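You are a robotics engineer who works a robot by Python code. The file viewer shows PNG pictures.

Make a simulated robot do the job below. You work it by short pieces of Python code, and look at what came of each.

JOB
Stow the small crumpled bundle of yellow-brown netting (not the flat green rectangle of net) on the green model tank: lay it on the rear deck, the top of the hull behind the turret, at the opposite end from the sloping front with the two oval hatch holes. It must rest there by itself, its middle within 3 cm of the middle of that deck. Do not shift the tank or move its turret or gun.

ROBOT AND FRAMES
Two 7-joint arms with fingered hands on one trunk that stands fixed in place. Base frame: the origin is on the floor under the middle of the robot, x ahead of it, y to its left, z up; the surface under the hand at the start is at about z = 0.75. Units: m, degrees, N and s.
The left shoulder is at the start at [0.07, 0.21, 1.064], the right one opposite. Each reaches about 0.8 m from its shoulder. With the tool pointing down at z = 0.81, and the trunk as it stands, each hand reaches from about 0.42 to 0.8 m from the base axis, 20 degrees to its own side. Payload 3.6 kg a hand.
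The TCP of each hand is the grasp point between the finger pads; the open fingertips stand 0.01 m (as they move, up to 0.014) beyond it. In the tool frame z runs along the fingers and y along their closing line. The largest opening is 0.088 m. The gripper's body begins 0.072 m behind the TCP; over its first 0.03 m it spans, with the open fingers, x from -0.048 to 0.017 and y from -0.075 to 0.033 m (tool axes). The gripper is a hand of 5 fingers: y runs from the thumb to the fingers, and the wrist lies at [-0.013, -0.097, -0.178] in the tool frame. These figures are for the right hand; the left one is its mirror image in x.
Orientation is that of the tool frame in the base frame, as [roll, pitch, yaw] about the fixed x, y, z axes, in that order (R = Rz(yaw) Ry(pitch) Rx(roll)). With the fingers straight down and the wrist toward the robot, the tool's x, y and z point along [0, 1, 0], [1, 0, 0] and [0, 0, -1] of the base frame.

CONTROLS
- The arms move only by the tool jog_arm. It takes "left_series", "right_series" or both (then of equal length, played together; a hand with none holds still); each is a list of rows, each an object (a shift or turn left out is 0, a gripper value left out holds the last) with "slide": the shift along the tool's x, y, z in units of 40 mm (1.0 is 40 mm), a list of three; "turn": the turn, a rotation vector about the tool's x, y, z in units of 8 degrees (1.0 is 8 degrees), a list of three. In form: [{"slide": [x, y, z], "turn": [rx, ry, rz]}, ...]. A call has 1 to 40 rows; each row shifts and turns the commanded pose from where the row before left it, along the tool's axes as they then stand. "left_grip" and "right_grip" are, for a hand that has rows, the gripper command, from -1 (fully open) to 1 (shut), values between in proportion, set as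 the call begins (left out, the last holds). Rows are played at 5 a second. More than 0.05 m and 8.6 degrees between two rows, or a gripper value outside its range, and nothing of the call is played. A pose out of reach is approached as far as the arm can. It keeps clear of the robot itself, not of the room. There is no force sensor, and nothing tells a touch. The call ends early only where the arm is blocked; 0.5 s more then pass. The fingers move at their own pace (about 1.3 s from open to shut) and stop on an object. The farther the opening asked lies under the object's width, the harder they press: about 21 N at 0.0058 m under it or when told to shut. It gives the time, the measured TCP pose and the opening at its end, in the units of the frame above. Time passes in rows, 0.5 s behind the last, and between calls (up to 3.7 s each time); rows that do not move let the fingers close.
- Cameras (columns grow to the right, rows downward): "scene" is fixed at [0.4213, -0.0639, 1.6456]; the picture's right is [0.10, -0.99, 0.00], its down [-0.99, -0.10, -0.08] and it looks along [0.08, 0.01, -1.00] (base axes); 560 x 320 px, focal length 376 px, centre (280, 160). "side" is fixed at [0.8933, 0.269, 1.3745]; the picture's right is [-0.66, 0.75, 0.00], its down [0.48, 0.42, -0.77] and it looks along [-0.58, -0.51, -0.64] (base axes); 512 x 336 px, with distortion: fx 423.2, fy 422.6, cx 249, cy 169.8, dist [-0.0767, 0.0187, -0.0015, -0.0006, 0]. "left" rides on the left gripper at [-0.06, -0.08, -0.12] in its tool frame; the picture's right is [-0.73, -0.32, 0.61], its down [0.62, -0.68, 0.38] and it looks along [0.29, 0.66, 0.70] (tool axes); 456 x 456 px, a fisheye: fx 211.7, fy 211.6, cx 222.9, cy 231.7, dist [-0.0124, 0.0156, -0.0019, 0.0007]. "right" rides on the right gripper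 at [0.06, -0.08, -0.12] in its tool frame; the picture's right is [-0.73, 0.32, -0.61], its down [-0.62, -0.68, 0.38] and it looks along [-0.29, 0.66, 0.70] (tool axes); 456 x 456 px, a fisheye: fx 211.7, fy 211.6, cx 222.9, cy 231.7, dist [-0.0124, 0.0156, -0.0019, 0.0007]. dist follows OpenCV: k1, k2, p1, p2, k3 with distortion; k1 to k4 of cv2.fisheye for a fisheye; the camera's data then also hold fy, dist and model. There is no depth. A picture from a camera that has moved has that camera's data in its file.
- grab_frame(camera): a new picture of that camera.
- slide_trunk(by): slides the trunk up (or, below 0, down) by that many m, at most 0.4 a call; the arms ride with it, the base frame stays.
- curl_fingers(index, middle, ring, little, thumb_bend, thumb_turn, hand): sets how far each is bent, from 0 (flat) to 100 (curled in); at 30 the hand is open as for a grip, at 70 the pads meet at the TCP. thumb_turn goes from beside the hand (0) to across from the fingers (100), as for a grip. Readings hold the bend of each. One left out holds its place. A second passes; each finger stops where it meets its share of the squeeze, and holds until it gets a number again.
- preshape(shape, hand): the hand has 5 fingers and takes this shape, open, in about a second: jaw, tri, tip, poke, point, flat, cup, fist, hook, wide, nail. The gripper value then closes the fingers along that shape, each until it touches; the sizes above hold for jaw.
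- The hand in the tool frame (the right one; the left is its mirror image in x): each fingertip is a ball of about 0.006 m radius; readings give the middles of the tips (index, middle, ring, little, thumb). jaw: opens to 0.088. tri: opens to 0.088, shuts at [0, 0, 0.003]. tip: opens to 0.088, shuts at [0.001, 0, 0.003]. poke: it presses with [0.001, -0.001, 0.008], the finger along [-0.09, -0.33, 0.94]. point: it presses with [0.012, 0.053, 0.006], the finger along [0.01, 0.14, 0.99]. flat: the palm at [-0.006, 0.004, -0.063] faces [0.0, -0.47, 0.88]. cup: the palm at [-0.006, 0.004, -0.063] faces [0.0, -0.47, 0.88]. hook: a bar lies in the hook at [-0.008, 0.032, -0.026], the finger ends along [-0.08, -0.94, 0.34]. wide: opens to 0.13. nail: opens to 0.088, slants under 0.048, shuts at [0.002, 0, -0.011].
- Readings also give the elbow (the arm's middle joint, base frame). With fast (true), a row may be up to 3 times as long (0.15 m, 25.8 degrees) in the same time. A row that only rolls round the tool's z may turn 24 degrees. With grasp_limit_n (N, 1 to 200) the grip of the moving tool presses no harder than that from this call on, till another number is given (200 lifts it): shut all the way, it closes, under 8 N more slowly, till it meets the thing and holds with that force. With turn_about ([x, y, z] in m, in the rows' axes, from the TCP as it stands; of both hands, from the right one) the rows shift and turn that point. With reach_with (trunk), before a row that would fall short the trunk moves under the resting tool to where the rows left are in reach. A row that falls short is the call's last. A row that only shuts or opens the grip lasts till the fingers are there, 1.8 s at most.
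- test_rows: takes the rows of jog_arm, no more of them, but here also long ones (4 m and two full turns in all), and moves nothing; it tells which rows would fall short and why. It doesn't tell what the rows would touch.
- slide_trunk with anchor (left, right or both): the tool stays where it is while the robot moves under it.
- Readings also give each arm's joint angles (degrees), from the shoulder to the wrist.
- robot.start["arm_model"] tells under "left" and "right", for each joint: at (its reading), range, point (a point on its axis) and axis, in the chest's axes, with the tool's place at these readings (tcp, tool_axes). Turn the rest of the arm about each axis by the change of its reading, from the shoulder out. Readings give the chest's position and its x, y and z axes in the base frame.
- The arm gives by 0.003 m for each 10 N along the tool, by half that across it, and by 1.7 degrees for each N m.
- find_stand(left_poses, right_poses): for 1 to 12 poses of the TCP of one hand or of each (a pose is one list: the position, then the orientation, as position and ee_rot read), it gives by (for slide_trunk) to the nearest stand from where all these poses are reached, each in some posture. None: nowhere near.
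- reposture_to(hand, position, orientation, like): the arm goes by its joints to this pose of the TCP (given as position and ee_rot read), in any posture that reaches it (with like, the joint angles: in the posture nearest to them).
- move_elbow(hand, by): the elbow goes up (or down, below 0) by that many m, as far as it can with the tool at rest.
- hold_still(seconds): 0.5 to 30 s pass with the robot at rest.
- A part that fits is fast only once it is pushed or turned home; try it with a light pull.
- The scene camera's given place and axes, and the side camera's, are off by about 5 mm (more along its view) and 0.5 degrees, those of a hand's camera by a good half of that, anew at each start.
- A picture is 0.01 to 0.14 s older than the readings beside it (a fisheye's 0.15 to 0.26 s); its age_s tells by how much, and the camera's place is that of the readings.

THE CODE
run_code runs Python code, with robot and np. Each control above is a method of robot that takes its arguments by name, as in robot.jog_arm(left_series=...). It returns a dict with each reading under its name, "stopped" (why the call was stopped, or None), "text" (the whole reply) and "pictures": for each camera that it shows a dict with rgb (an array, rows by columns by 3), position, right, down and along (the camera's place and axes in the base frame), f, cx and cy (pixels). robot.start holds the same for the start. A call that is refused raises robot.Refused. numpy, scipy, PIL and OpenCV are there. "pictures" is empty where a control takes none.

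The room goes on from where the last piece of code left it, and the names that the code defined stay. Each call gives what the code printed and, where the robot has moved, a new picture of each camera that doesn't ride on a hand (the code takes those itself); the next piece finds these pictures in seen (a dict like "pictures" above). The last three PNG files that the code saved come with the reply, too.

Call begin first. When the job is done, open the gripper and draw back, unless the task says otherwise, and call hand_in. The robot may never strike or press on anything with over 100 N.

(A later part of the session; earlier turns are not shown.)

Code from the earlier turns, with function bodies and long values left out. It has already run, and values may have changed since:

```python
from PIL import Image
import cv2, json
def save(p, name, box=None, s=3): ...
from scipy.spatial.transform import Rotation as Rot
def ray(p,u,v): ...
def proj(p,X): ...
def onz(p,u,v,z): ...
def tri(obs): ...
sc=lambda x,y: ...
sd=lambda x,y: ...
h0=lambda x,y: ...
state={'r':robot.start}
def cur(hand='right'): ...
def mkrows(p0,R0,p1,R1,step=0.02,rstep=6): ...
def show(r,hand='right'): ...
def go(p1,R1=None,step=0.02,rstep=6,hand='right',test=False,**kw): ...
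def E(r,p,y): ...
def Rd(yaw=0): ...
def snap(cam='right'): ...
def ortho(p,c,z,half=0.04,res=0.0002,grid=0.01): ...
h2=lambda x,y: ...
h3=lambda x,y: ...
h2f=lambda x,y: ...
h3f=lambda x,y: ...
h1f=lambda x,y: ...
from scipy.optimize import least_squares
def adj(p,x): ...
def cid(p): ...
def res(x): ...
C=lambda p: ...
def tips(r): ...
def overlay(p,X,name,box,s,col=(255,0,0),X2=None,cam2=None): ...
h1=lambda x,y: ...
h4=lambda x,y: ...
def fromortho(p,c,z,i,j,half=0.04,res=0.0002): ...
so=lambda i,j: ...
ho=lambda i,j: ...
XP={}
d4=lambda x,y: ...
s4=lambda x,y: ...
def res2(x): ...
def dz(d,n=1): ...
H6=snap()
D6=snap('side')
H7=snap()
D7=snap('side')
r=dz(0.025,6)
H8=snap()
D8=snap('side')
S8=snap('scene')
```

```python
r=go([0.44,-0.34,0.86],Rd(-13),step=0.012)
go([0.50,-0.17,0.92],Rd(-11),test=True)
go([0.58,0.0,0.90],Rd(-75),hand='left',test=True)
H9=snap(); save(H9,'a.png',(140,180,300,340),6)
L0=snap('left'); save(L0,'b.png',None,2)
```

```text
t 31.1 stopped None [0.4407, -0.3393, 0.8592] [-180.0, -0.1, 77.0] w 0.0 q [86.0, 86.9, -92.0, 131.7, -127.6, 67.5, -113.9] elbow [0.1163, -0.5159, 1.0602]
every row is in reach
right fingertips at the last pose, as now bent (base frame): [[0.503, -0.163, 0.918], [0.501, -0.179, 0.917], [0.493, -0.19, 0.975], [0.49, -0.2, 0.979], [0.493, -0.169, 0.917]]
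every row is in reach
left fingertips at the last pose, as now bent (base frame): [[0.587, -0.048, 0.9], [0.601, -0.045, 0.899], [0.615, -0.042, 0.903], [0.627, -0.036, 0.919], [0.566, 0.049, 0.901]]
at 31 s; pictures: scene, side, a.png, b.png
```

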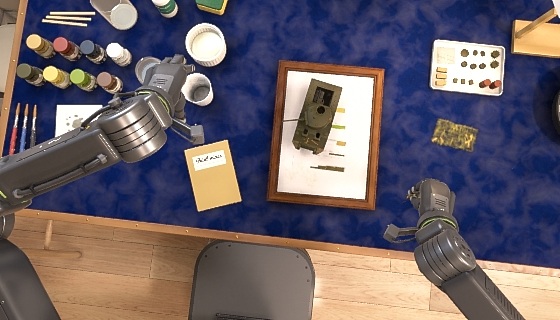

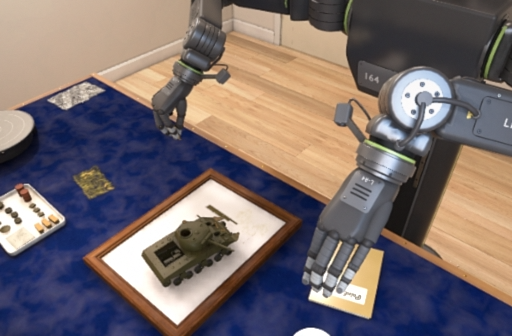

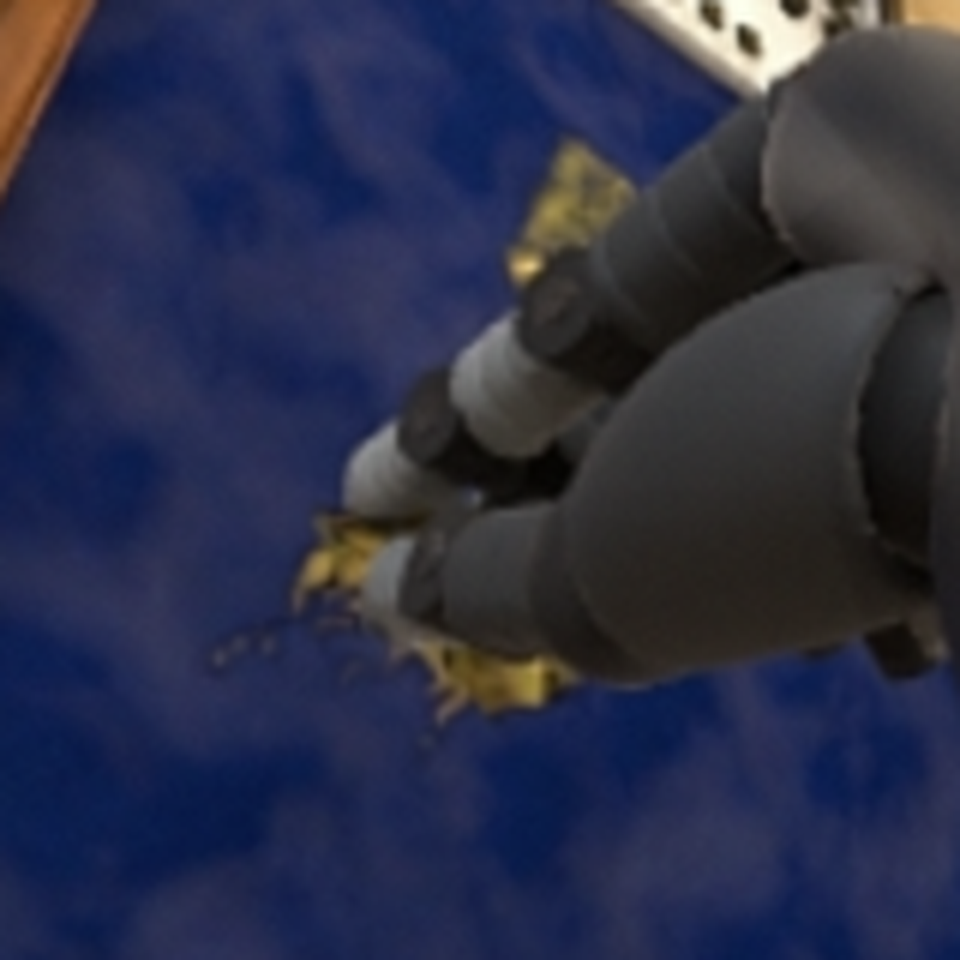

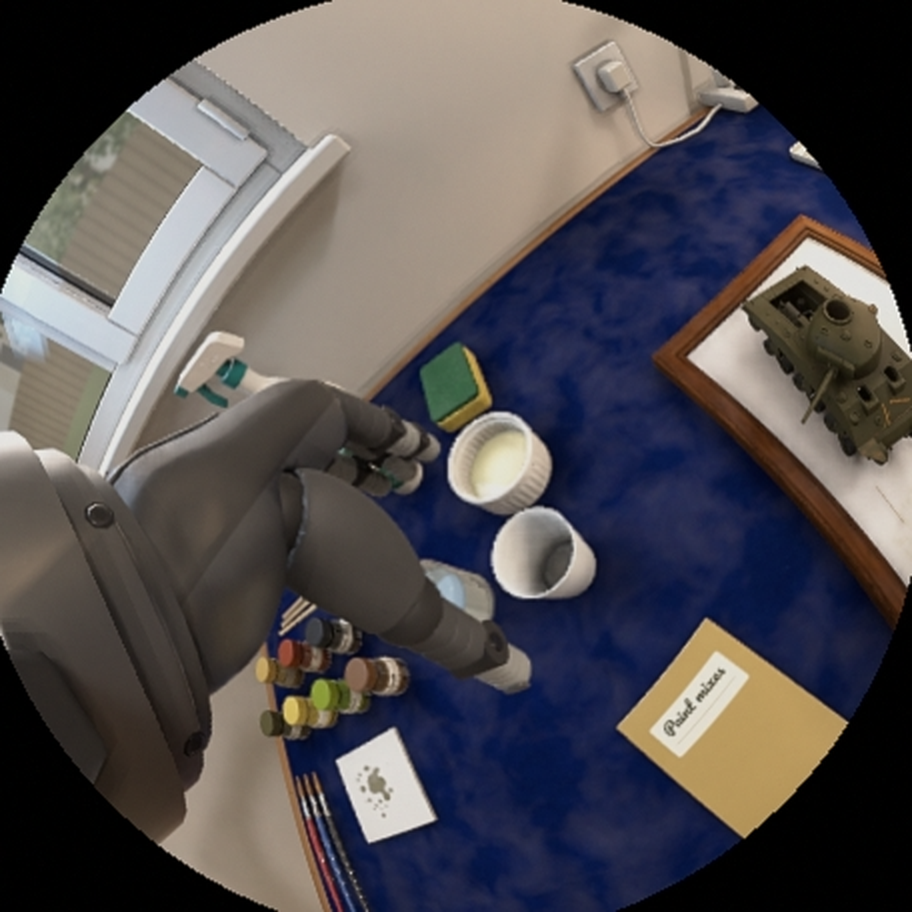

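```python
r=go([0.57,0.02,0.94],Rd(-75),hand='left')
r=go([0.57,0.0,0.89],Rd(-75),hand='left')
r=go([0.48,-0.17,0.92],Rd(-11),step=0.015)
r=robot.hold_still(seconds=0.5); state['r']=r; show(r); R10=r
L1=snap('left'); H10=snap(); save(L1,'a.png',None,2)
u,v=proj(L1,r['right_position'])[0]; print(u,v)
bL=(int(u)-40,int(v)-40,int(u)+40,int(v)+40); print(bL)
save(L1,'b.png',bL,12)
save(H10,'c.png',(160,230,260,330),9)
```

```text
t 34.8 stopped None [0.5703, 0.0209, 0.941] [179.6, 0.0, 15.0] w 0.0879 q [90.5, 27.9, -81.1, 80.1, 103.9, -64.6, -25.2] elbow [0.3557, 0.3316, 1.0755]
t 35.8 stopped None [0.5695, -0.0027, 0.8906] [-179.8, 0.0, 15.0] w 0.0879 q [85.8, 25.1, -83.0, 79.7, 99.5, -60.1, -24.2] elbow [0.36, 0.313, 1.0531]
t 39.0 stopped None [0.4808, -0.1706, 0.9219] [-179.9, 0.2, 79.0] w 0.0 q [121.2, 48.8, -118.0, 127.7, -114.3, 74.4, -86.5] elbow [0.264, -0.4229, 1.168]
t 39.6 stopped None [0.4808, -0.1709, 0.9214] [-179.9, 0.2, 79.0] w 0.0 q [121.2, 48.8, -117.9, 127.7, -114.4, 74.4, -86.5] elbow [0.2658, -0.4241, 1.1684]
252.57749567978993 84.2386355426344
(212, 44, 292, 124)
at 40 s; pictures: scene, side, a.png, b.png, c.png
```

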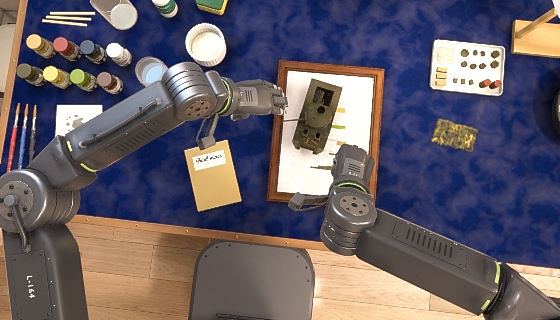

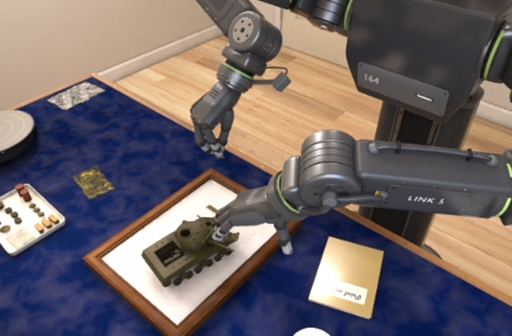

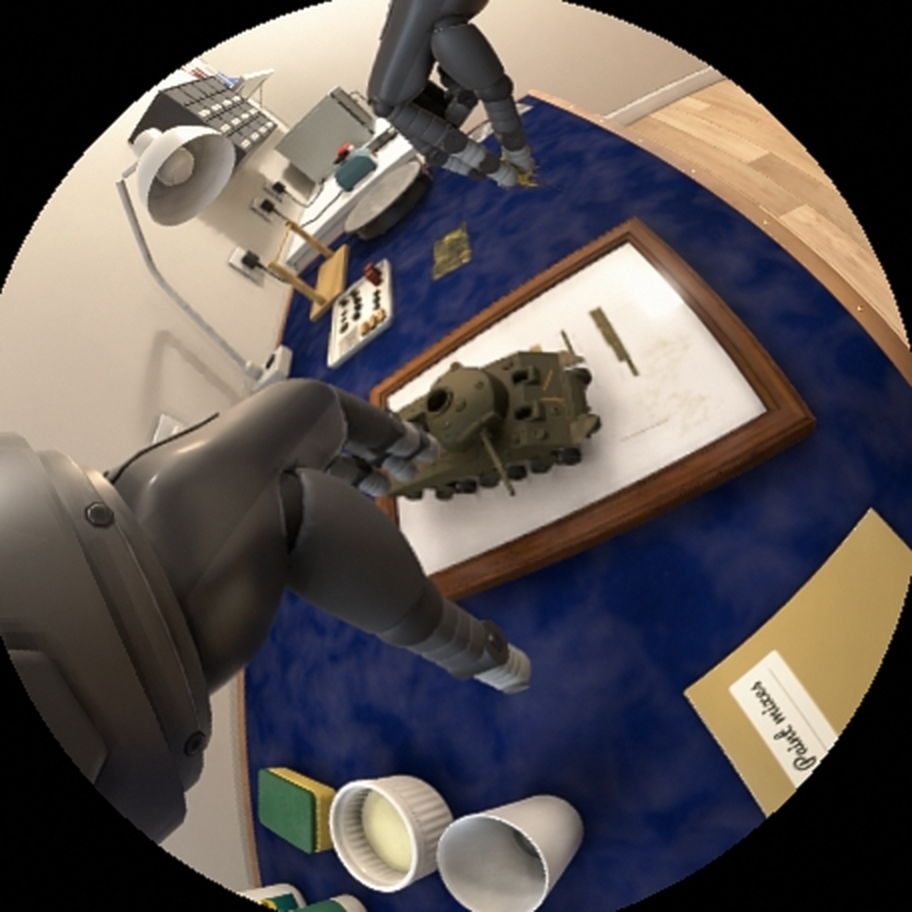

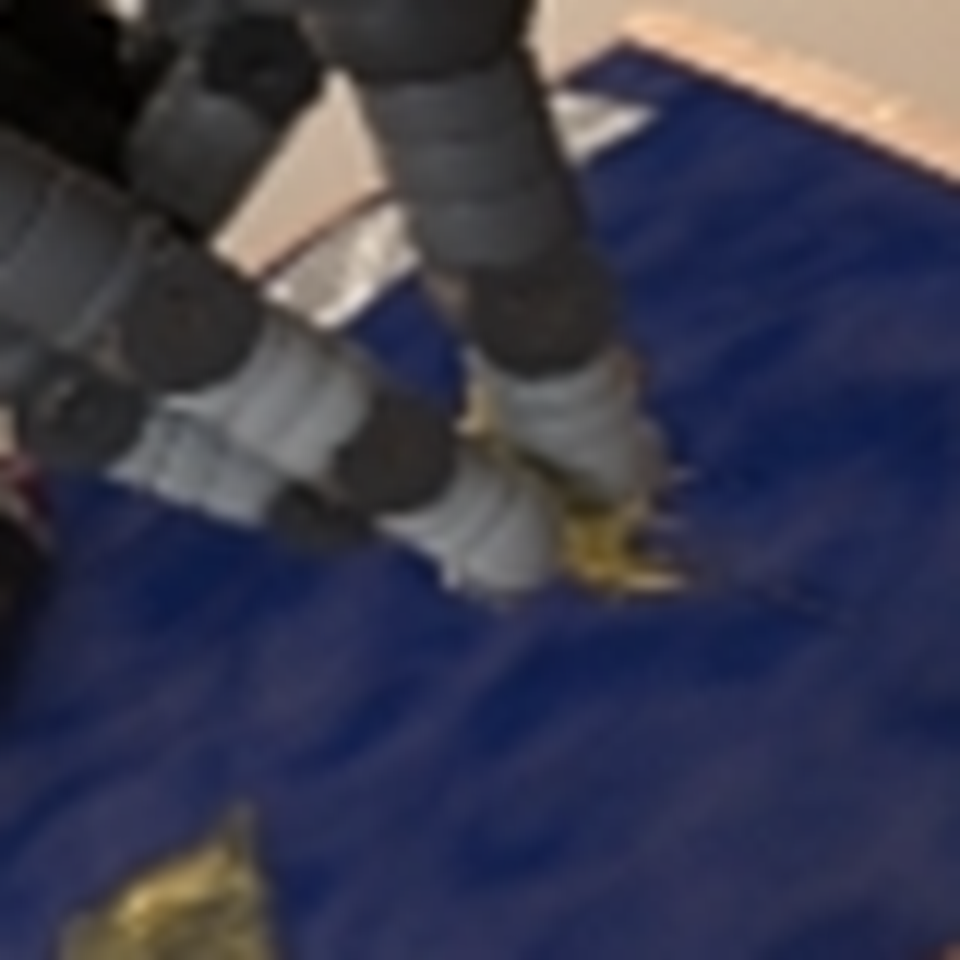

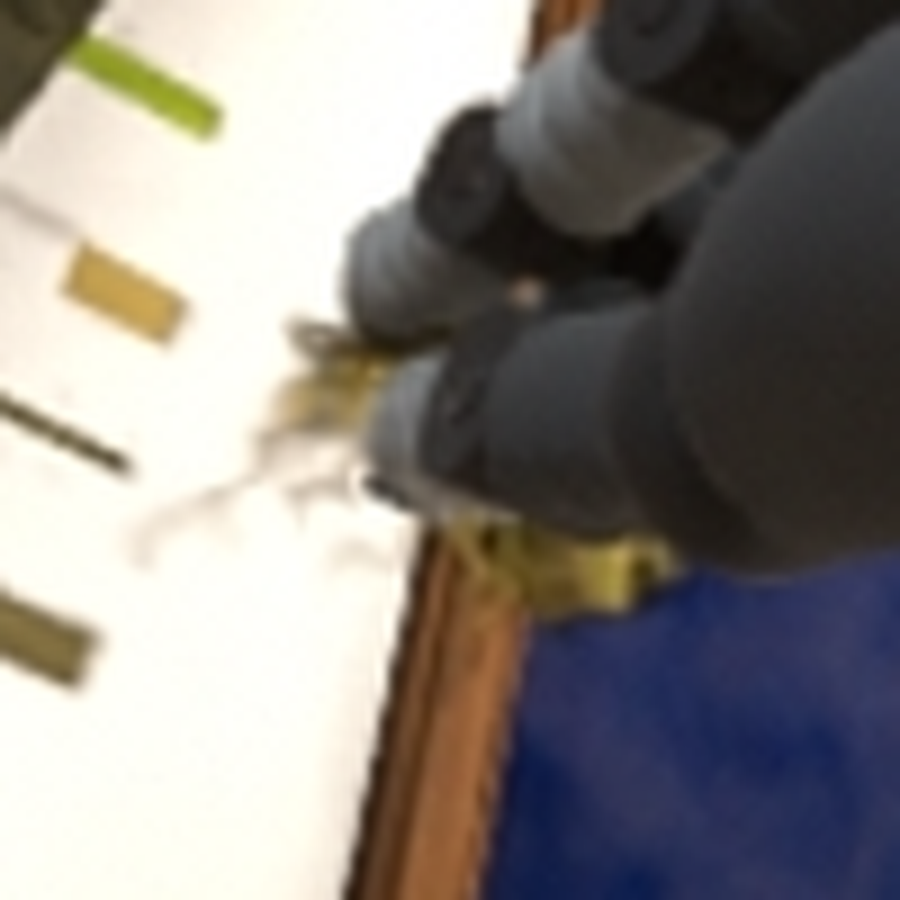

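```python
h9=lambda x,y:(H9,140+(x+.5)/6-.5,180+(y+.5)/6-.5)
h6=lambda x,y:(H6,140+(x+.5)/6-.5,180+(y+.5)/6-.5)
l1=lambda x,y:(L1,212+(x+.5)/12-.5,44+(y+.5)/12-.5)
CC=lambda o:(C(o[0]),o[1],o[2])
F={'A':(onz(*CC(h1(127,431)),0.754),h9(222,655)),
   'B':(onz(*CC(h1(180,454)),0.754),h9(268,645)),
   'left':(onz(*CC(h1(255,260)),0.754),h9(320,520)),
   'stripL':(onz(*CC(h1(213,398)),0.754),h9(298,607)),
   'D':(onz(*CC(h1(394,608)),0.754),h9(428,740)),
   'stripR':(onz(*CC(h1(405,578)),0.754),h9(440,722)),
   'E':(onz(*CC(h1(283,525)),0.754),h9(350,672)),
   'right':(XP['b right'],h9(577,678))}
def toolpose(p):
    Rc=np.stack([p['right'],p['down'],p['along']],1)
    Rct=np.array([[-0.73,0.32,-0.61],[-0.62,-0.68,0.38],[-0.29,0.66,0.70]]).T
    U,_,V=np.linalg.svd(Rct); Rct=U@V
    Rt=Rc@Rct.T
    return p['position']-Rt@np.array([0.06,-0.08,-0.12]),Rot.from_matrix(Rt)
p9,R9=toolpose(H9); print(p9,R9.as_euler('xyz',degrees=True))
cb=np.array([0.429,-0.346,0.755]); Rb=Rd(-13)
Fl={k:Rb.inv().apply(v[0]-cb) for k,v in F.items()}
print({k:v.round(4) for k,v in Fl.items()})
p10,R10r=cur()
def rs(x):
    o=[]
    for k in F:
        Xt=Rot.from_rotvec(x[3:]).apply(Fl[k])+x[:3]
        o+=list(proj(C(H9),p9+R9.apply(Xt))[0]-F[k][1][1:])
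    Xt=Rot.from_rotvec(x[3:]).apply(Fl['stripL'])+x[:3]
    o+=list((proj(L1,p10+R10r.apply(Xt))[0]-(np.array(l1(688,582)[1:])+offL))*0.5)
    return np.array(o)
T10=tips(R10); print(proj(L1,T10[[0,4]]), l1(500,535)[1:], l1(600,440)[1:])
offL=(proj(L1,T10[[0,4]])-np.array([l1(500,535)[1:], l1(600,440)[1:]])).mean(0)
for a in (-0.8,0,0.8):
    s=least_squares(rs,[0,0,0,a,0,0],x_scale=[.001]*3+[.05]*3)
    print(s.x[:3].round(4),np.degrees(s.x[3:]).round(1),np.sqrt(np.mean(s.fun**2)).round(2),s.fun.round(1))
```

```text
[ 0.44192416 -0.33963155  0.85886755] [179.95420128  -0.19435897  77.13492211]
{'A': array([ 0.0188, -0.0289,  0.001 ]), 'B': array([ 0.0122, -0.026 ,  0.001 ]), 'left': array([ 0.0225, -0.0007,  0.001 ]), 'stripL': array([ 0.0141, -0.0177,  0.001 ]), 'D': array([-0.0207, -0.021 ,  0.001 ]), 'stripR': array([-0.0193, -0.017 ,  0.001 ]), 'E': array([-0.0031, -0.0231,  0.001 ]), 'right': array([-0.0199,  0.0069, -0.0061])}
[[254.30040797  88.79492537]
 [261.26504904  83.63117798]] (253.20833333333334, 88.125) (261.5416666666667, 80.20833333333334)
[-0.0126 -0.0003  0.0174] [-60.9  14.5   0.8] 1.89 [-2.1 -2.8 -1.7  1.   2.9 -0.2 -1.4  1.4  1.1 -1.2  1.4 -0.9 -0.6  2.9
  1.5 -0.4  2.4  3.6]
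[-0.0126 -0.0003  0.0174] [-60.9  14.5   0.8] 1.89 [-2.1 -2.8 -1.7  1.   2.9 -0.2 -1.4  1.4  1.1 -1.2  1.4 -0.9 -0.6  2.9
  1.5 -0.4  2.4  3.6]
[-0.0185  0.0047  0.0308] [ 16.4 -38.4  33.8] 3.48 [-1.8 -6.7 -2.2 -1.7  2.9  4.5 -1.2  0.4  2.4  3.3  2.6  3.3 -1.4  3.
  0.7 -5.7  2.1  6.9]
at 40 s; pictures: none, as the robot has not moved
```

```python
r=go([0.45,-0.345,0.86],Rd(-13),step=0.015)
r=go([0.44,-0.345,0.78],Rd(-13),step=0.01)
r=go([0.44,-0.345,0.768],Rd(-13),step=0.004)
def mp():
    p=snap(); pp,RR=toolpose(p); return p,pp
q,pp=mp(); print(pp)
zz=(pp[2]+cur()[0][2])/2
r=dz(0.7625-zz,3)
frames=[]
def crop(p,box=(165,230,255,320),s=5):
    im=Image.fromarray(np.asarray(p['rgb']).astype(np.uint8)).crop(box); return np.array(im.resize((im.width*s,im.height*s),Image.LANCZOS))
def grip(w,n=4):
    r=robot.jog_arm(right_series=[{}]*n,right_grip=1-2*w/0.088); state['r']=r; show(r); print('  ',r['right_fingertips'][0],r['right_fingertips'][1],r['right_fingertips'][4]); return r
q,pp=mp(); print(pp); frames.append(q)
for w in (0.005,0.010,0.016,0.024,0.034):
    r=grip(w); frames.append(snap())
ims=[crop(f) for f in frames]
Image.fromarray(np.vstack([np.hstack(ims[:3]),np.hstack(ims[3:])])).save('a.png')
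```

```text
t 42.7 stopped None [0.4488, -0.3442, 0.8599] [-179.8, 0.2, 77.4] w 0.0 q [119.1, 85.1, -125.8, 129.6, -126.2, 65.2, -113.9] elbow [0.1248, -0.5145, 1.0748]
t 45.1 stopped None [0.4434, -0.3445, 0.7785] [179.9, 0.0, 76.7] w 0.0 q [107.1, 82.5, -130.0, 127.5, -141.5, 56.4, -102.3] elbow [0.1357, -0.5151, 1.0609]
t 46.2 stopped None [0.4389, -0.3454, 0.7694] [-180.0, -0.2, 77.4] w 0.0 q [106.0, 83.2, -130.0, 127.8, -142.7, 55.5, -102.4] elbow [0.1299, -0.5118, 1.0541]
[ 0.43951058 -0.34401191  0.76844864]
t 47.2 stopped None [0.4383, -0.3445, 0.7629] [-180.0, -0.2, 77.4] w 0.0 q [105.4, 83.2, -129.8, 127.6, -143.2, 55.2, -102.2] elbow [0.1319, -0.5136, 1.0493]
[0.0077, 0.0003, 0.0027] [-0.0081, 0.002, 0.0036] [0.0005, -0.0085, 0.0042]
[ 0.43957751 -0.34566498  0.76237221]
t 48.8 stopped None [0.4383, -0.3445, 0.7628] [-180.0, -0.2, 77.4] w 0.0055 q [105.4, 83.2, -129.9, 127.6, -143.2, 55.2, -102.2] elbow [0.1319, -0.5136, 1.0493]
   [0.0081, 0.0091, 0.0037] [-0.0076, 0.0097, 0.0025] [0.0001, -0.0085, 0.002]
t 50.0 stopped None [0.4383, -0.3445, 0.7628] [-180.0, -0.2, 77.4] w 0.0095 q [105.4, 83.2, -129.9, 127.6, -143.2, 55.2, -102.1] elbow [0.1319, -0.5136, 1.0493]
   [0.0082, 0.0109, 0.003] [-0.0064, 0.0117, 0.0033] [-0.0001, -0.0106, 0.0015]
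t 51.2 stopped None [0.4383, -0.3445, 0.7628] [-180.0, -0.2, 77.4] w 0.0151 q [105.4, 83.2, -129.9, 127.6, -143.2, 55.2, -102.1] elbow [0.1319, -0.5136, 1.0493]
   [0.0073, 0.014, 0.0032] [-0.0071, 0.0144, 0.0029] [-0.0007, -0.0135, 0.0021]
t 52.4 stopped None [0.4383, -0.3445, 0.7628] [-180.0, -0.2, 77.4] w 0.0235 q [105.4, 83.2, -129.9, 127.6, -143.2, 55.2, -102.1] elbow [0.1319, -0.5136, 1.0493]
   [0.0084, 0.0181, 0.0026] [-0.0073, 0.0182, 0.0028] [-0.0001, -0.0195, 0.0019]
t 53.8 stopped None [0.4383, -0.3445, 0.7628] [-180.0, -0.2, 77.4] w 0.0327 q [105.4, 83.2, -129.9, 127.6, -143.2, 55.2, -102.1] elbow [0.1319, -0.5136, 1.0493]
   [0.0079, 0.023, 0.0051] [-0.0064, 0.0224, 0.0036] [0.0004, -0.0229, 0.0014]
at 54 s; pictures: scene, side, a.png
```

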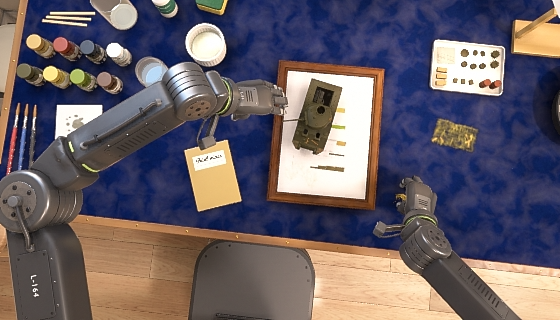

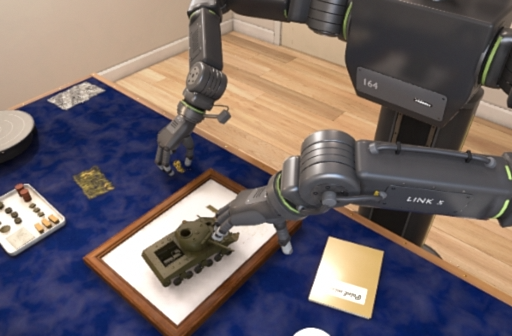

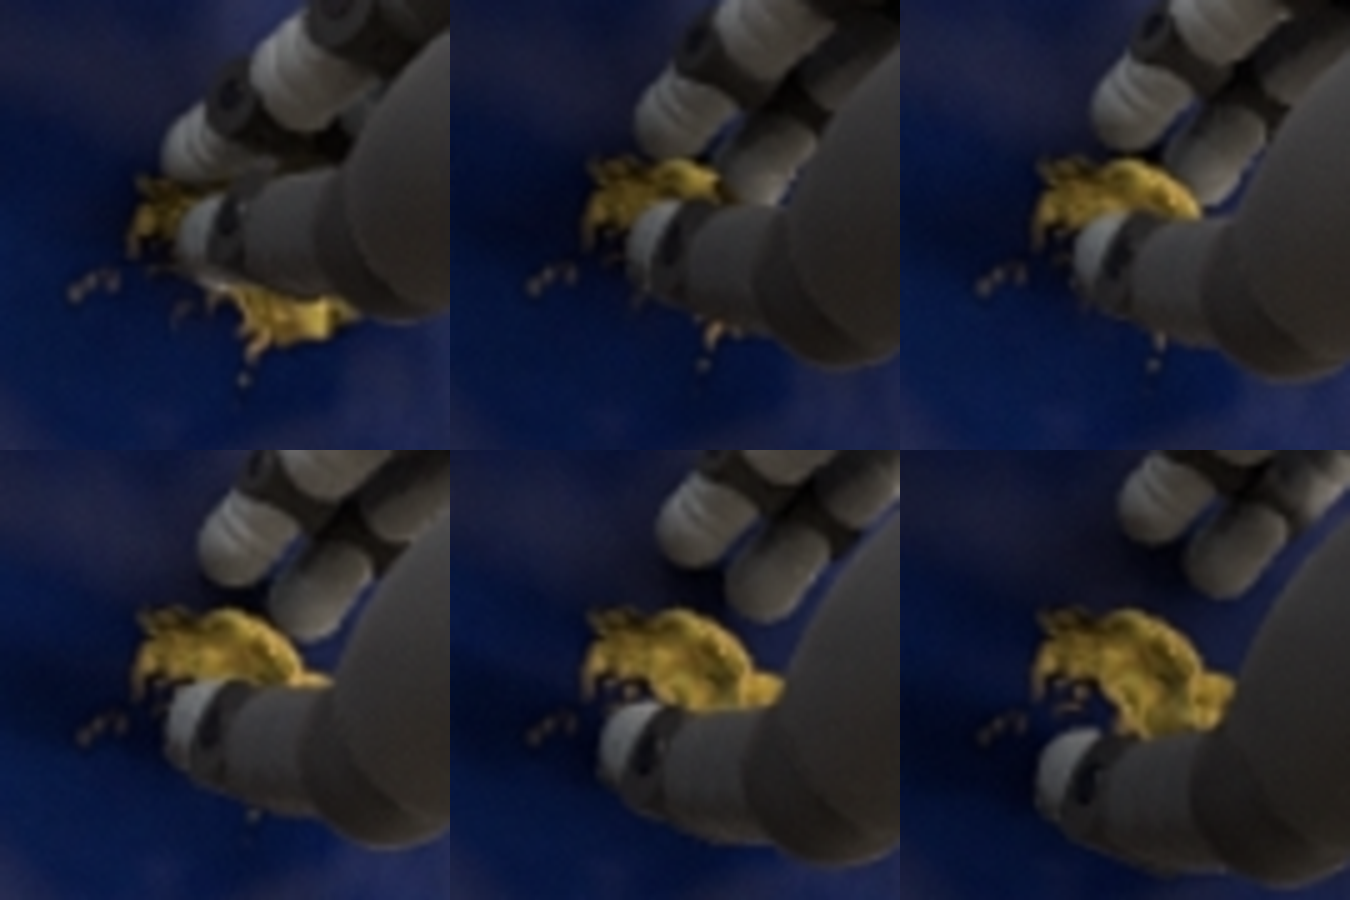

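```python
pRel=(cur()[0]+pp)/2; print(pRel)
r=dz(0.02,4)
Ha=snap()
r=go([0.465,-0.36,0.81],Rd(-13),step=0.01)
r=robot.hold_still(seconds=0.5); state['r']=r
Hb=snap(); Db=snap('side'); Sb=snap('scene')
ims=[ortho(C(q),(0.44,-0.346),0.757) for q in (Sb,Db,Ha,Hb)]
Image.fromarray(np.vstack([np.hstack(ims[:2]),np.hstack(ims[2:])])).save('a.png')
save(Hb,'b.png',(110,240,210,340),9)
save(Db,'c.png',(155,145,205,190),16)
```

```text
[ 0.43893876 -0.34508249  0.76258611]
t 55.1 stopped None [0.4396, -0.3473, 0.7845] [-180.0, -0.2, 77.4] w 0.0327 q [107.7, 85.1, -127.0, 129.3, -138.4, 58.2, -106.5] elbow [0.1204, -0.5141, 1.0491]
[0.0079, 0.023, 0.0051] [-0.0064, 0.0224, 0.0036] [0.0004, -0.0229, 0.0014]
t 56.4 stopped None [0.4635, -0.3571, 0.8097] [-179.9, -0.2, 76.8] w 0.0327 q [109.4, 83.1, -124.3, 124.2, -131.9, 57.9, -111.3] elbow [0.1347, -0.5105, 1.0605]
at 57 s; pictures: scene, side, a.png, b.png, c.png
```

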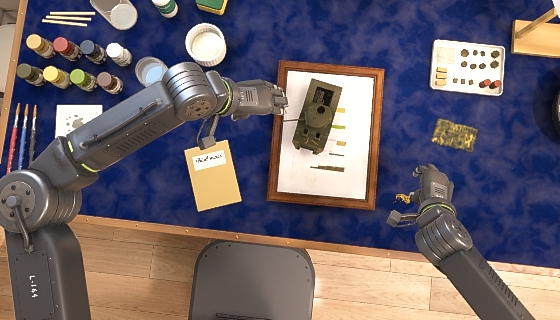

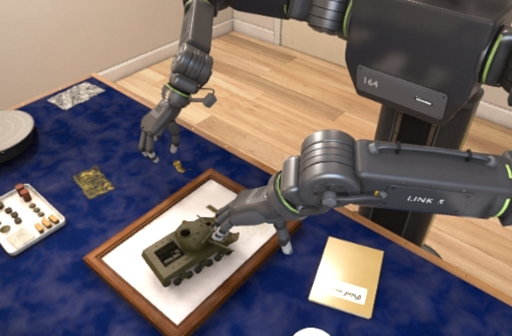

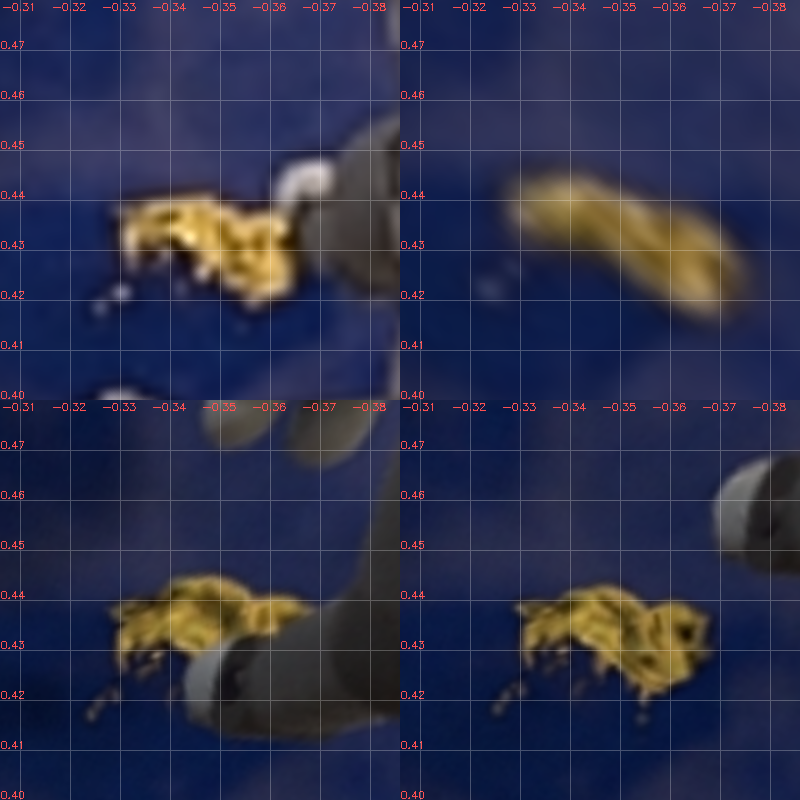

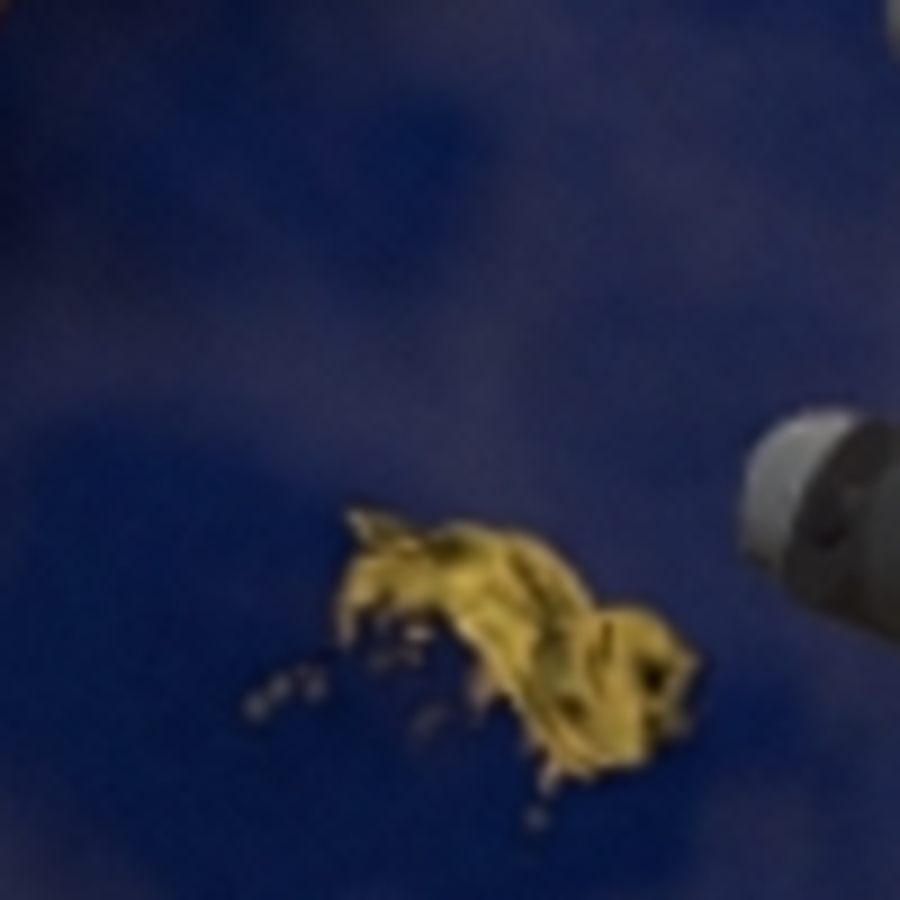

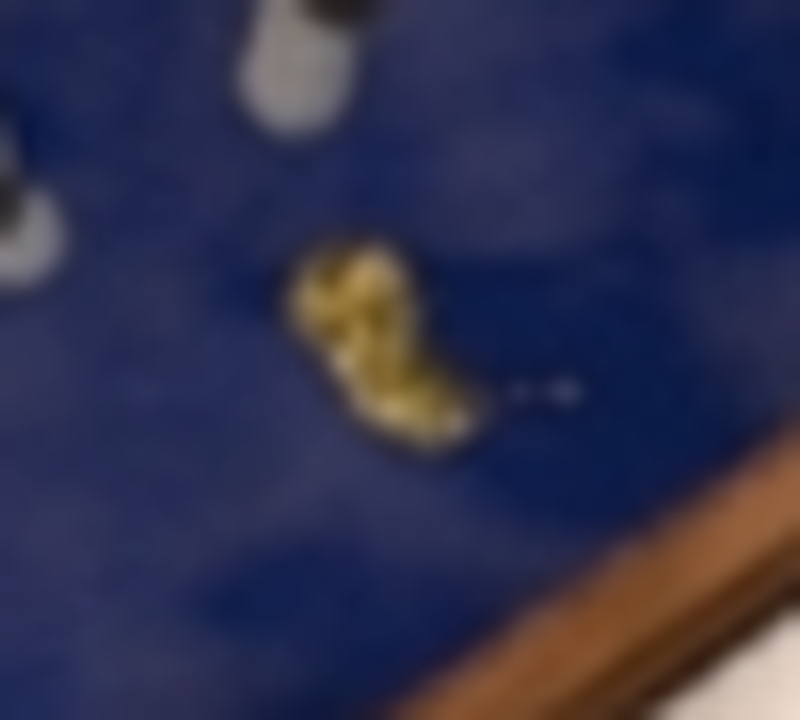

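```python
print(toolpose(H6)[0],toolpose(H7)[0])
r=go([0.57,0.03,0.96],Rd(-75),hand='left')
r=go([0.54,0.20,0.966],Rd(-10),hand='left')
r=go([0.4365,-0.3465,0.79],Rd(-13),step=0.01)
def where():
    q,pp=mp(); a=(pp+cur()[0])/2; print('avg pos',a.round(4)); return q,a
def shift(d,n=2,R1=None):
    p0,R0=cur()
    return go(p0+np.array(d),R1,step=max(np.linalg.norm(d)/n,1e-4)*1.001)
r=robot.hold_still(seconds=0.5); state['r']=r
q,a=where()
r=shift(np.array([0.4365,-0.3465,0.768])-a,5)
r=robot.hold_still(seconds=0.5); state['r']=r
q,a=where()
r=shift(np.array([0.4365,-0.3465,0.7622])-a,3)
r=robot.hold_still(seconds=0.5); state['r']=r
q,a=where()
save(q,'a.png',(160,220,270,330),8)
```

```text
[ 0.43030588 -0.34581927  0.7600301 ] [ 0.42867148 -0.34476258  0.76059968]
t 58.2 stopped None [0.5688, 0.0327, 0.9609] [-179.9, 0.0, 15.0] w 0.0879 q [92.6, 29.0, -80.2, 79.8, 105.5, -67.5, -25.5] elbow [0.351, 0.3333, 1.081]
t 61.0 stopped None [0.5405, 0.2006, 0.964] [-179.8, 0.1, 80.0] w 0.0879 q [102.2, 56.9, -90.2, 111.7, 73.0, -70.9, 48.5] elbow [0.2571, 0.4524, 1.1043]
t 62.3 stopped None [0.4376, -0.3485, 0.7892] [179.8, 0.5, 77.0] w 0.0327 q [105.6, 84.8, -126.8, 128.7, -140.5, 57.7, -105.1] elbow [0.1254, -0.517, 1.0637]
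avg pos [ 0.4372 -0.3484  0.7892]
t 64.1 stopped None [0.4371, -0.3457, 0.7676] [179.9, 0.3, 76.9] w 0.0327 q [102.3, 82.9, -127.9, 127.6, -144.7, 55.7, -100.8] elbow [0.1331, -0.511, 1.0583]
avg pos [ 0.4375 -0.3449  0.7675]
t 65.6 stopped None [0.4353, -0.3472, 0.7628] [179.9, 0.3, 76.7] w 0.0327 q [101.5, 82.9, -128.2, 127.2, -145.9, 54.9, -100.3] elbow [0.1322, -0.513, 1.0601]
avg pos [ 0.4358 -0.3473  0.7623]
at 66 s; pictures: scene, side, a.png
```

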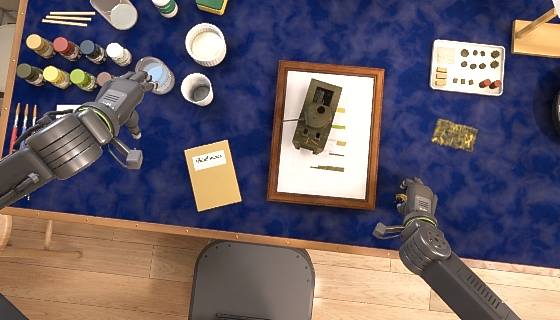

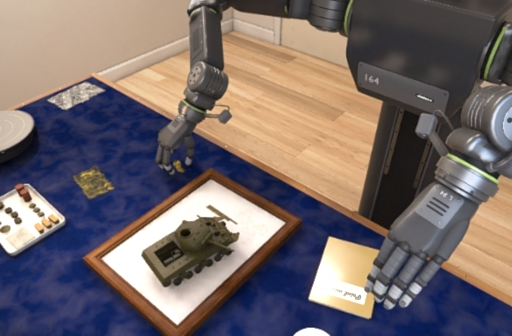

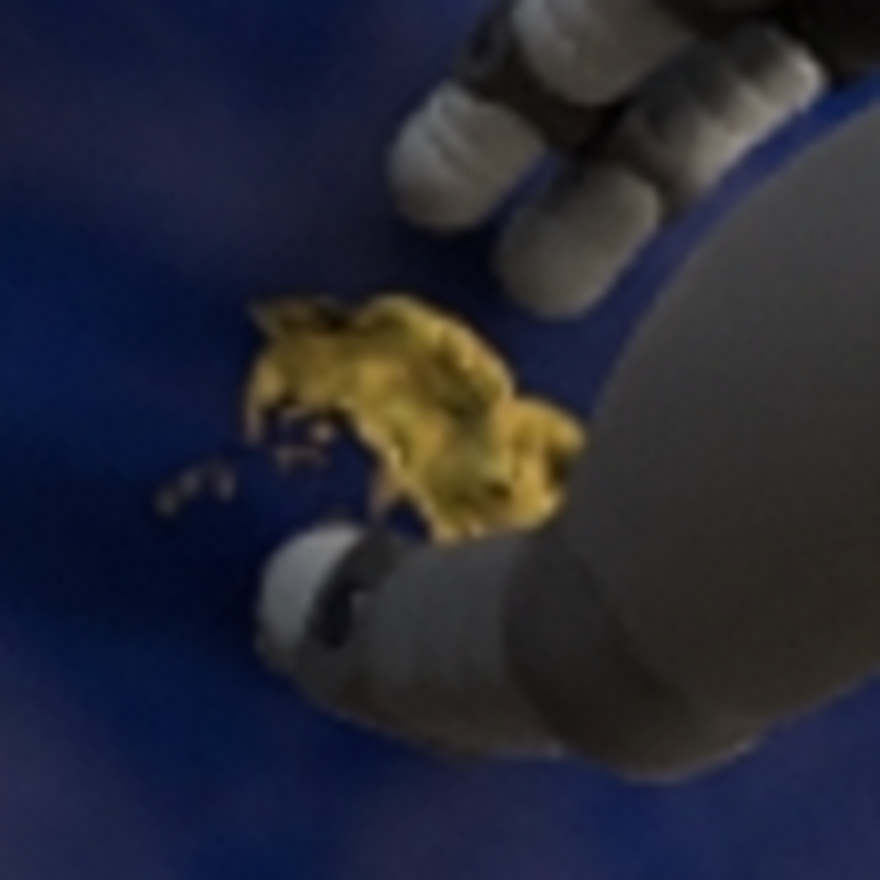

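```python
r=grip(0.016); f1=snap()
r=grip(0.001,8); f2=snap()
r=dz(0.025,6); f3=snap()
r=robot.hold_still(seconds=2); state['r']=r; f4=snap()
ims=[crop(f) for f in (f1,f2,f3,f4)]
Image.fromarray(np.vstack([np.hstack(ims[:2]),np.hstack(ims[2:])])).save('a.png')
save(snap('side'),'b.png',(140,125,220,195),12)
```

```text
t 67.6 stopped None [0.4353, -0.3471, 0.7627] [179.9, 0.3, 76.7] w 0.0157 q [101.5, 82.9, -128.2, 127.2, -145.9, 54.9, -100.2] elbow [0.1322, -0.513, 1.0601]
   [0.0069, 0.0135, 0.0029] [-0.0071, 0.0139, 0.0029] [-0.0003, -0.014, 0.0029]
t 70.1 stopped None [0.4353, -0.3471, 0.7628] [179.9, 0.3, 76.7] w 0.0 q [101.5, 82.9, -128.2, 127.2, -145.9, 54.9, -100.3] elbow [0.1322, -0.513, 1.0601]
   [0.0076, 0.0018, 0.0034] [-0.0074, 0.0019, 0.0056] [-0.0004, -0.0079, 0.004]
t 71.8 stopped None [0.435, -0.3476, 0.7872] [179.9, 0.3, 76.8] w 0.0 q [104.1, 85.1, -125.6, 129.1, -141.0, 57.8, -104.8] elbow [0.1217, -0.5157, 1.0601]
[0.0076, 0.0018, 0.0034] [-0.0074, 0.0019, 0.0056] [-0.0004, -0.0079, 0.004]
at 74 s; pictures: scene, side, a.png, b.png
```

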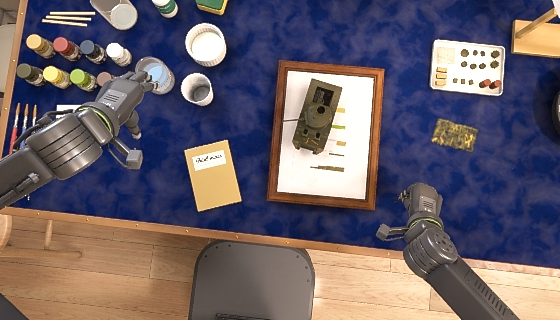

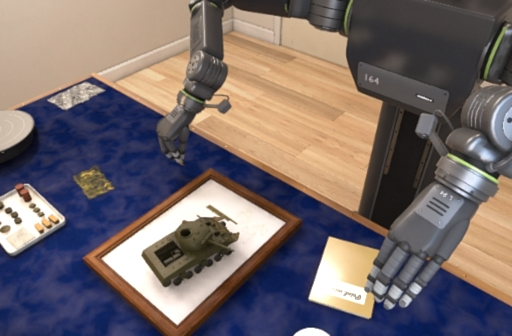

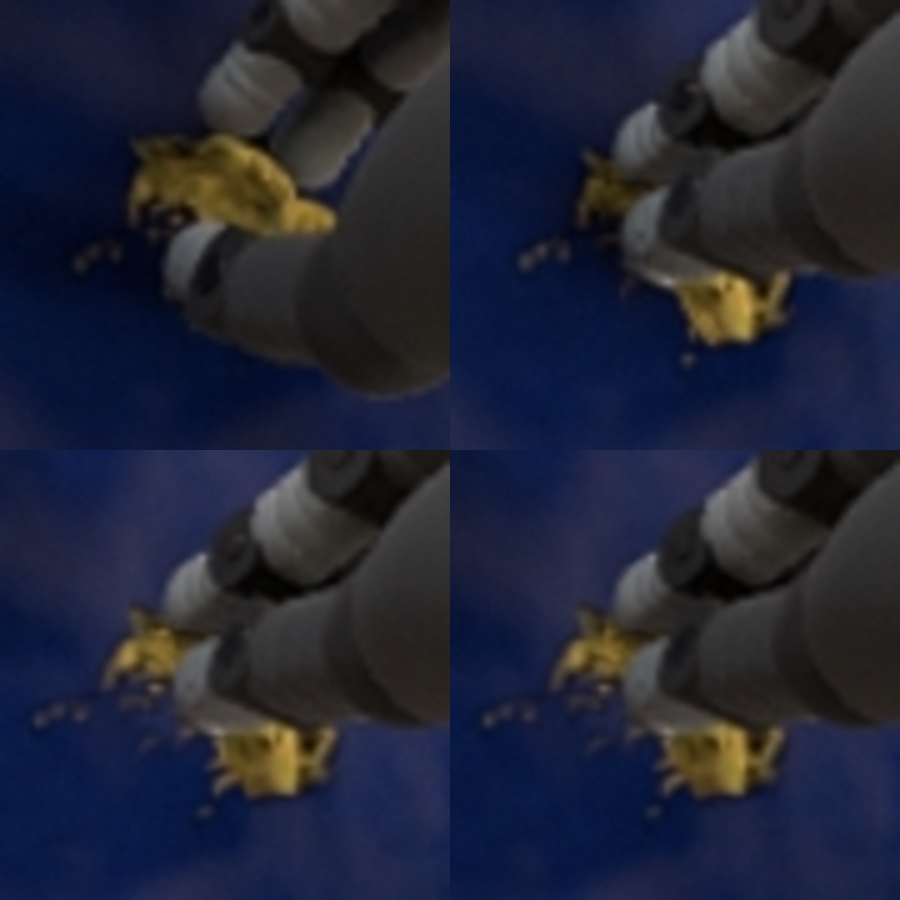

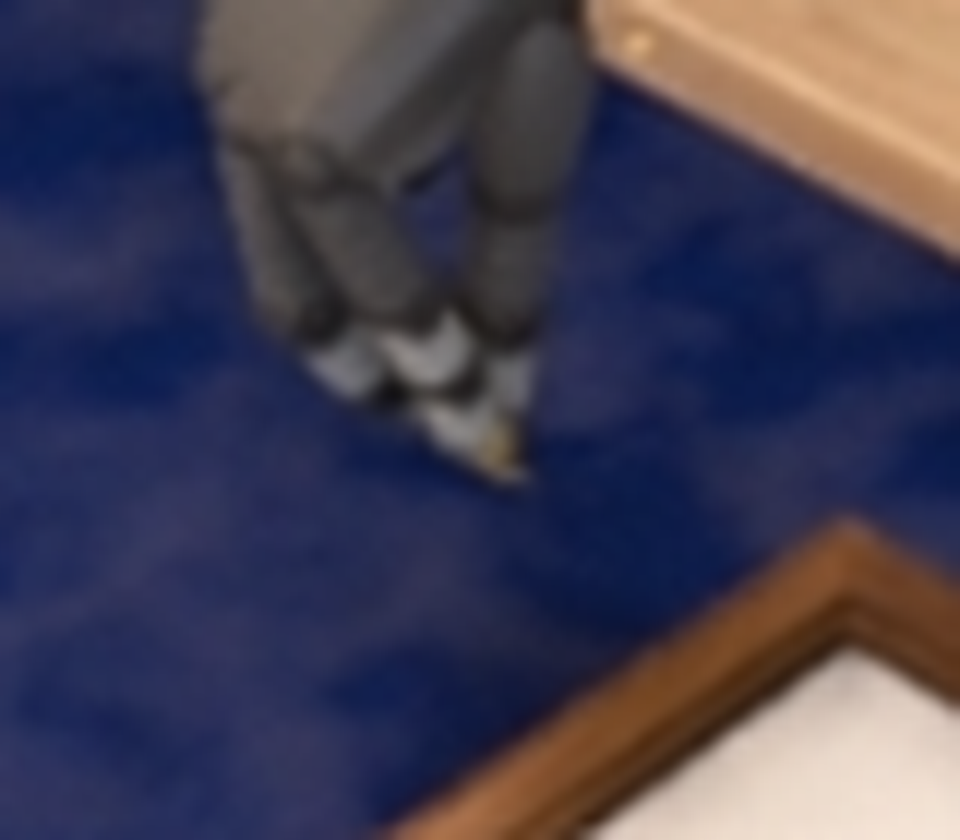

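```python
r=go([0.45,-0.34,0.875],Rd(-13),step=0.012)
go([0.6626,-0.1482,0.875],Rd(-22),test=True)
r=go([0.66,-0.24,0.88],Rd(-20),step=0.015)
r=go([0.6626,-0.1482,0.875],Rd(-22),step=0.012)
r=go([0.6626,-0.1482,0.853],Rd(-22),step=0.006)
r=robot.hold_still(seconds=0.7); state['r']=r; show(r)
Hc,a=where(); Dc=snap('side'); Rc_=r
def mark(p,X,name,box,s,T=None):
    q=C(p)
    im=Image.fromarray(np.asarray(p['rgb']).astype(np.uint8)).crop(box); im=np.array(im.resize((im.width*s,im.height*s),Image.LANCZOS))
    for (u,v) in proj(q,X): cv2.drawMarker(im,(int((u-box[0]+.5)*s),int((v-box[1]+.5)*s)),(255,0,0),cv2.MARKER_CROSS,12,1)
    if T is not None:
        for Xi,(u,v) in zip(T,proj(q,T)):
            cv2.circle(im,(int((u-box[0]+.5)*s),int((v-box[1]+.5)*s)),int(0.006/np.linalg.norm(Xi-q['position'])*q['f']*s),(0,255,0),1)
    Image.fromarray(im).save(name)
HC=np.array([XP[k] for k in ('hole far right','hole far left','hole near left','hole near right','orange','hatch')])
mark(Hc,HC,'a.png',(110,200,290,380),5,tips(r)[[0,1,4]])
mark(Dc,HC,'b.png',(115,200,215,300),9,tips(r)[[0,1,4]])
```

```text
t 76.0 stopped None [0.4497, -0.3413, 0.8753] [-179.8, -0.2, 77.2] w 0.0 q [112.1, 85.5, -114.8, 129.9, -123.3, 67.9, -115.7] elbow [0.122, -0.515, 1.0689]
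every row is in reach
right fingertips at the last pose, as now bent (base frame): [[0.668, -0.14, 0.873], [0.662, -0.154, 0.871], [0.65, -0.164, 0.929], [0.646, -0.174, 0.934], [0.656, -0.144, 0.872]]
t 80.2 stopped None [0.6594, -0.2382, 0.879] [179.8, -0.1, 70.4] w 0.0 q [100.8, 39.2, -107.7, 82.1, -115.8, 64.6, -108.4] elbow [0.3212, -0.3817, 1.103]
t 82.3 stopped None [0.6633, -0.149, 0.8768] [-179.9, 0.1, 67.6] w 0.0 q [100.6, 26.1, -108.2, 77.4, -115.0, 69.8, -98.7] elbow [0.3556, -0.3231, 1.1044]
t 83.5 stopped None [0.6631, -0.1501, 0.8532] [-179.9, 0.1, 67.9] w 0.0 q [98.3, 26.0, -109.2, 77.3, -117.1, 68.0, -97.0] elbow [0.3587, -0.318, 1.0935]
t 84.2 stopped None [0.663, -0.1502, 0.8533] [-179.9, 0.1, 67.9] w 0.0 q [98.3, 26.0, -109.2, 77.3, -117.1, 68.0, -97.0] elbow [0.3587, -0.318, 1.0935]
avg pos [ 0.6633 -0.1502  0.8531]
at 84 s; pictures: scene, side, a.png, b.png
```

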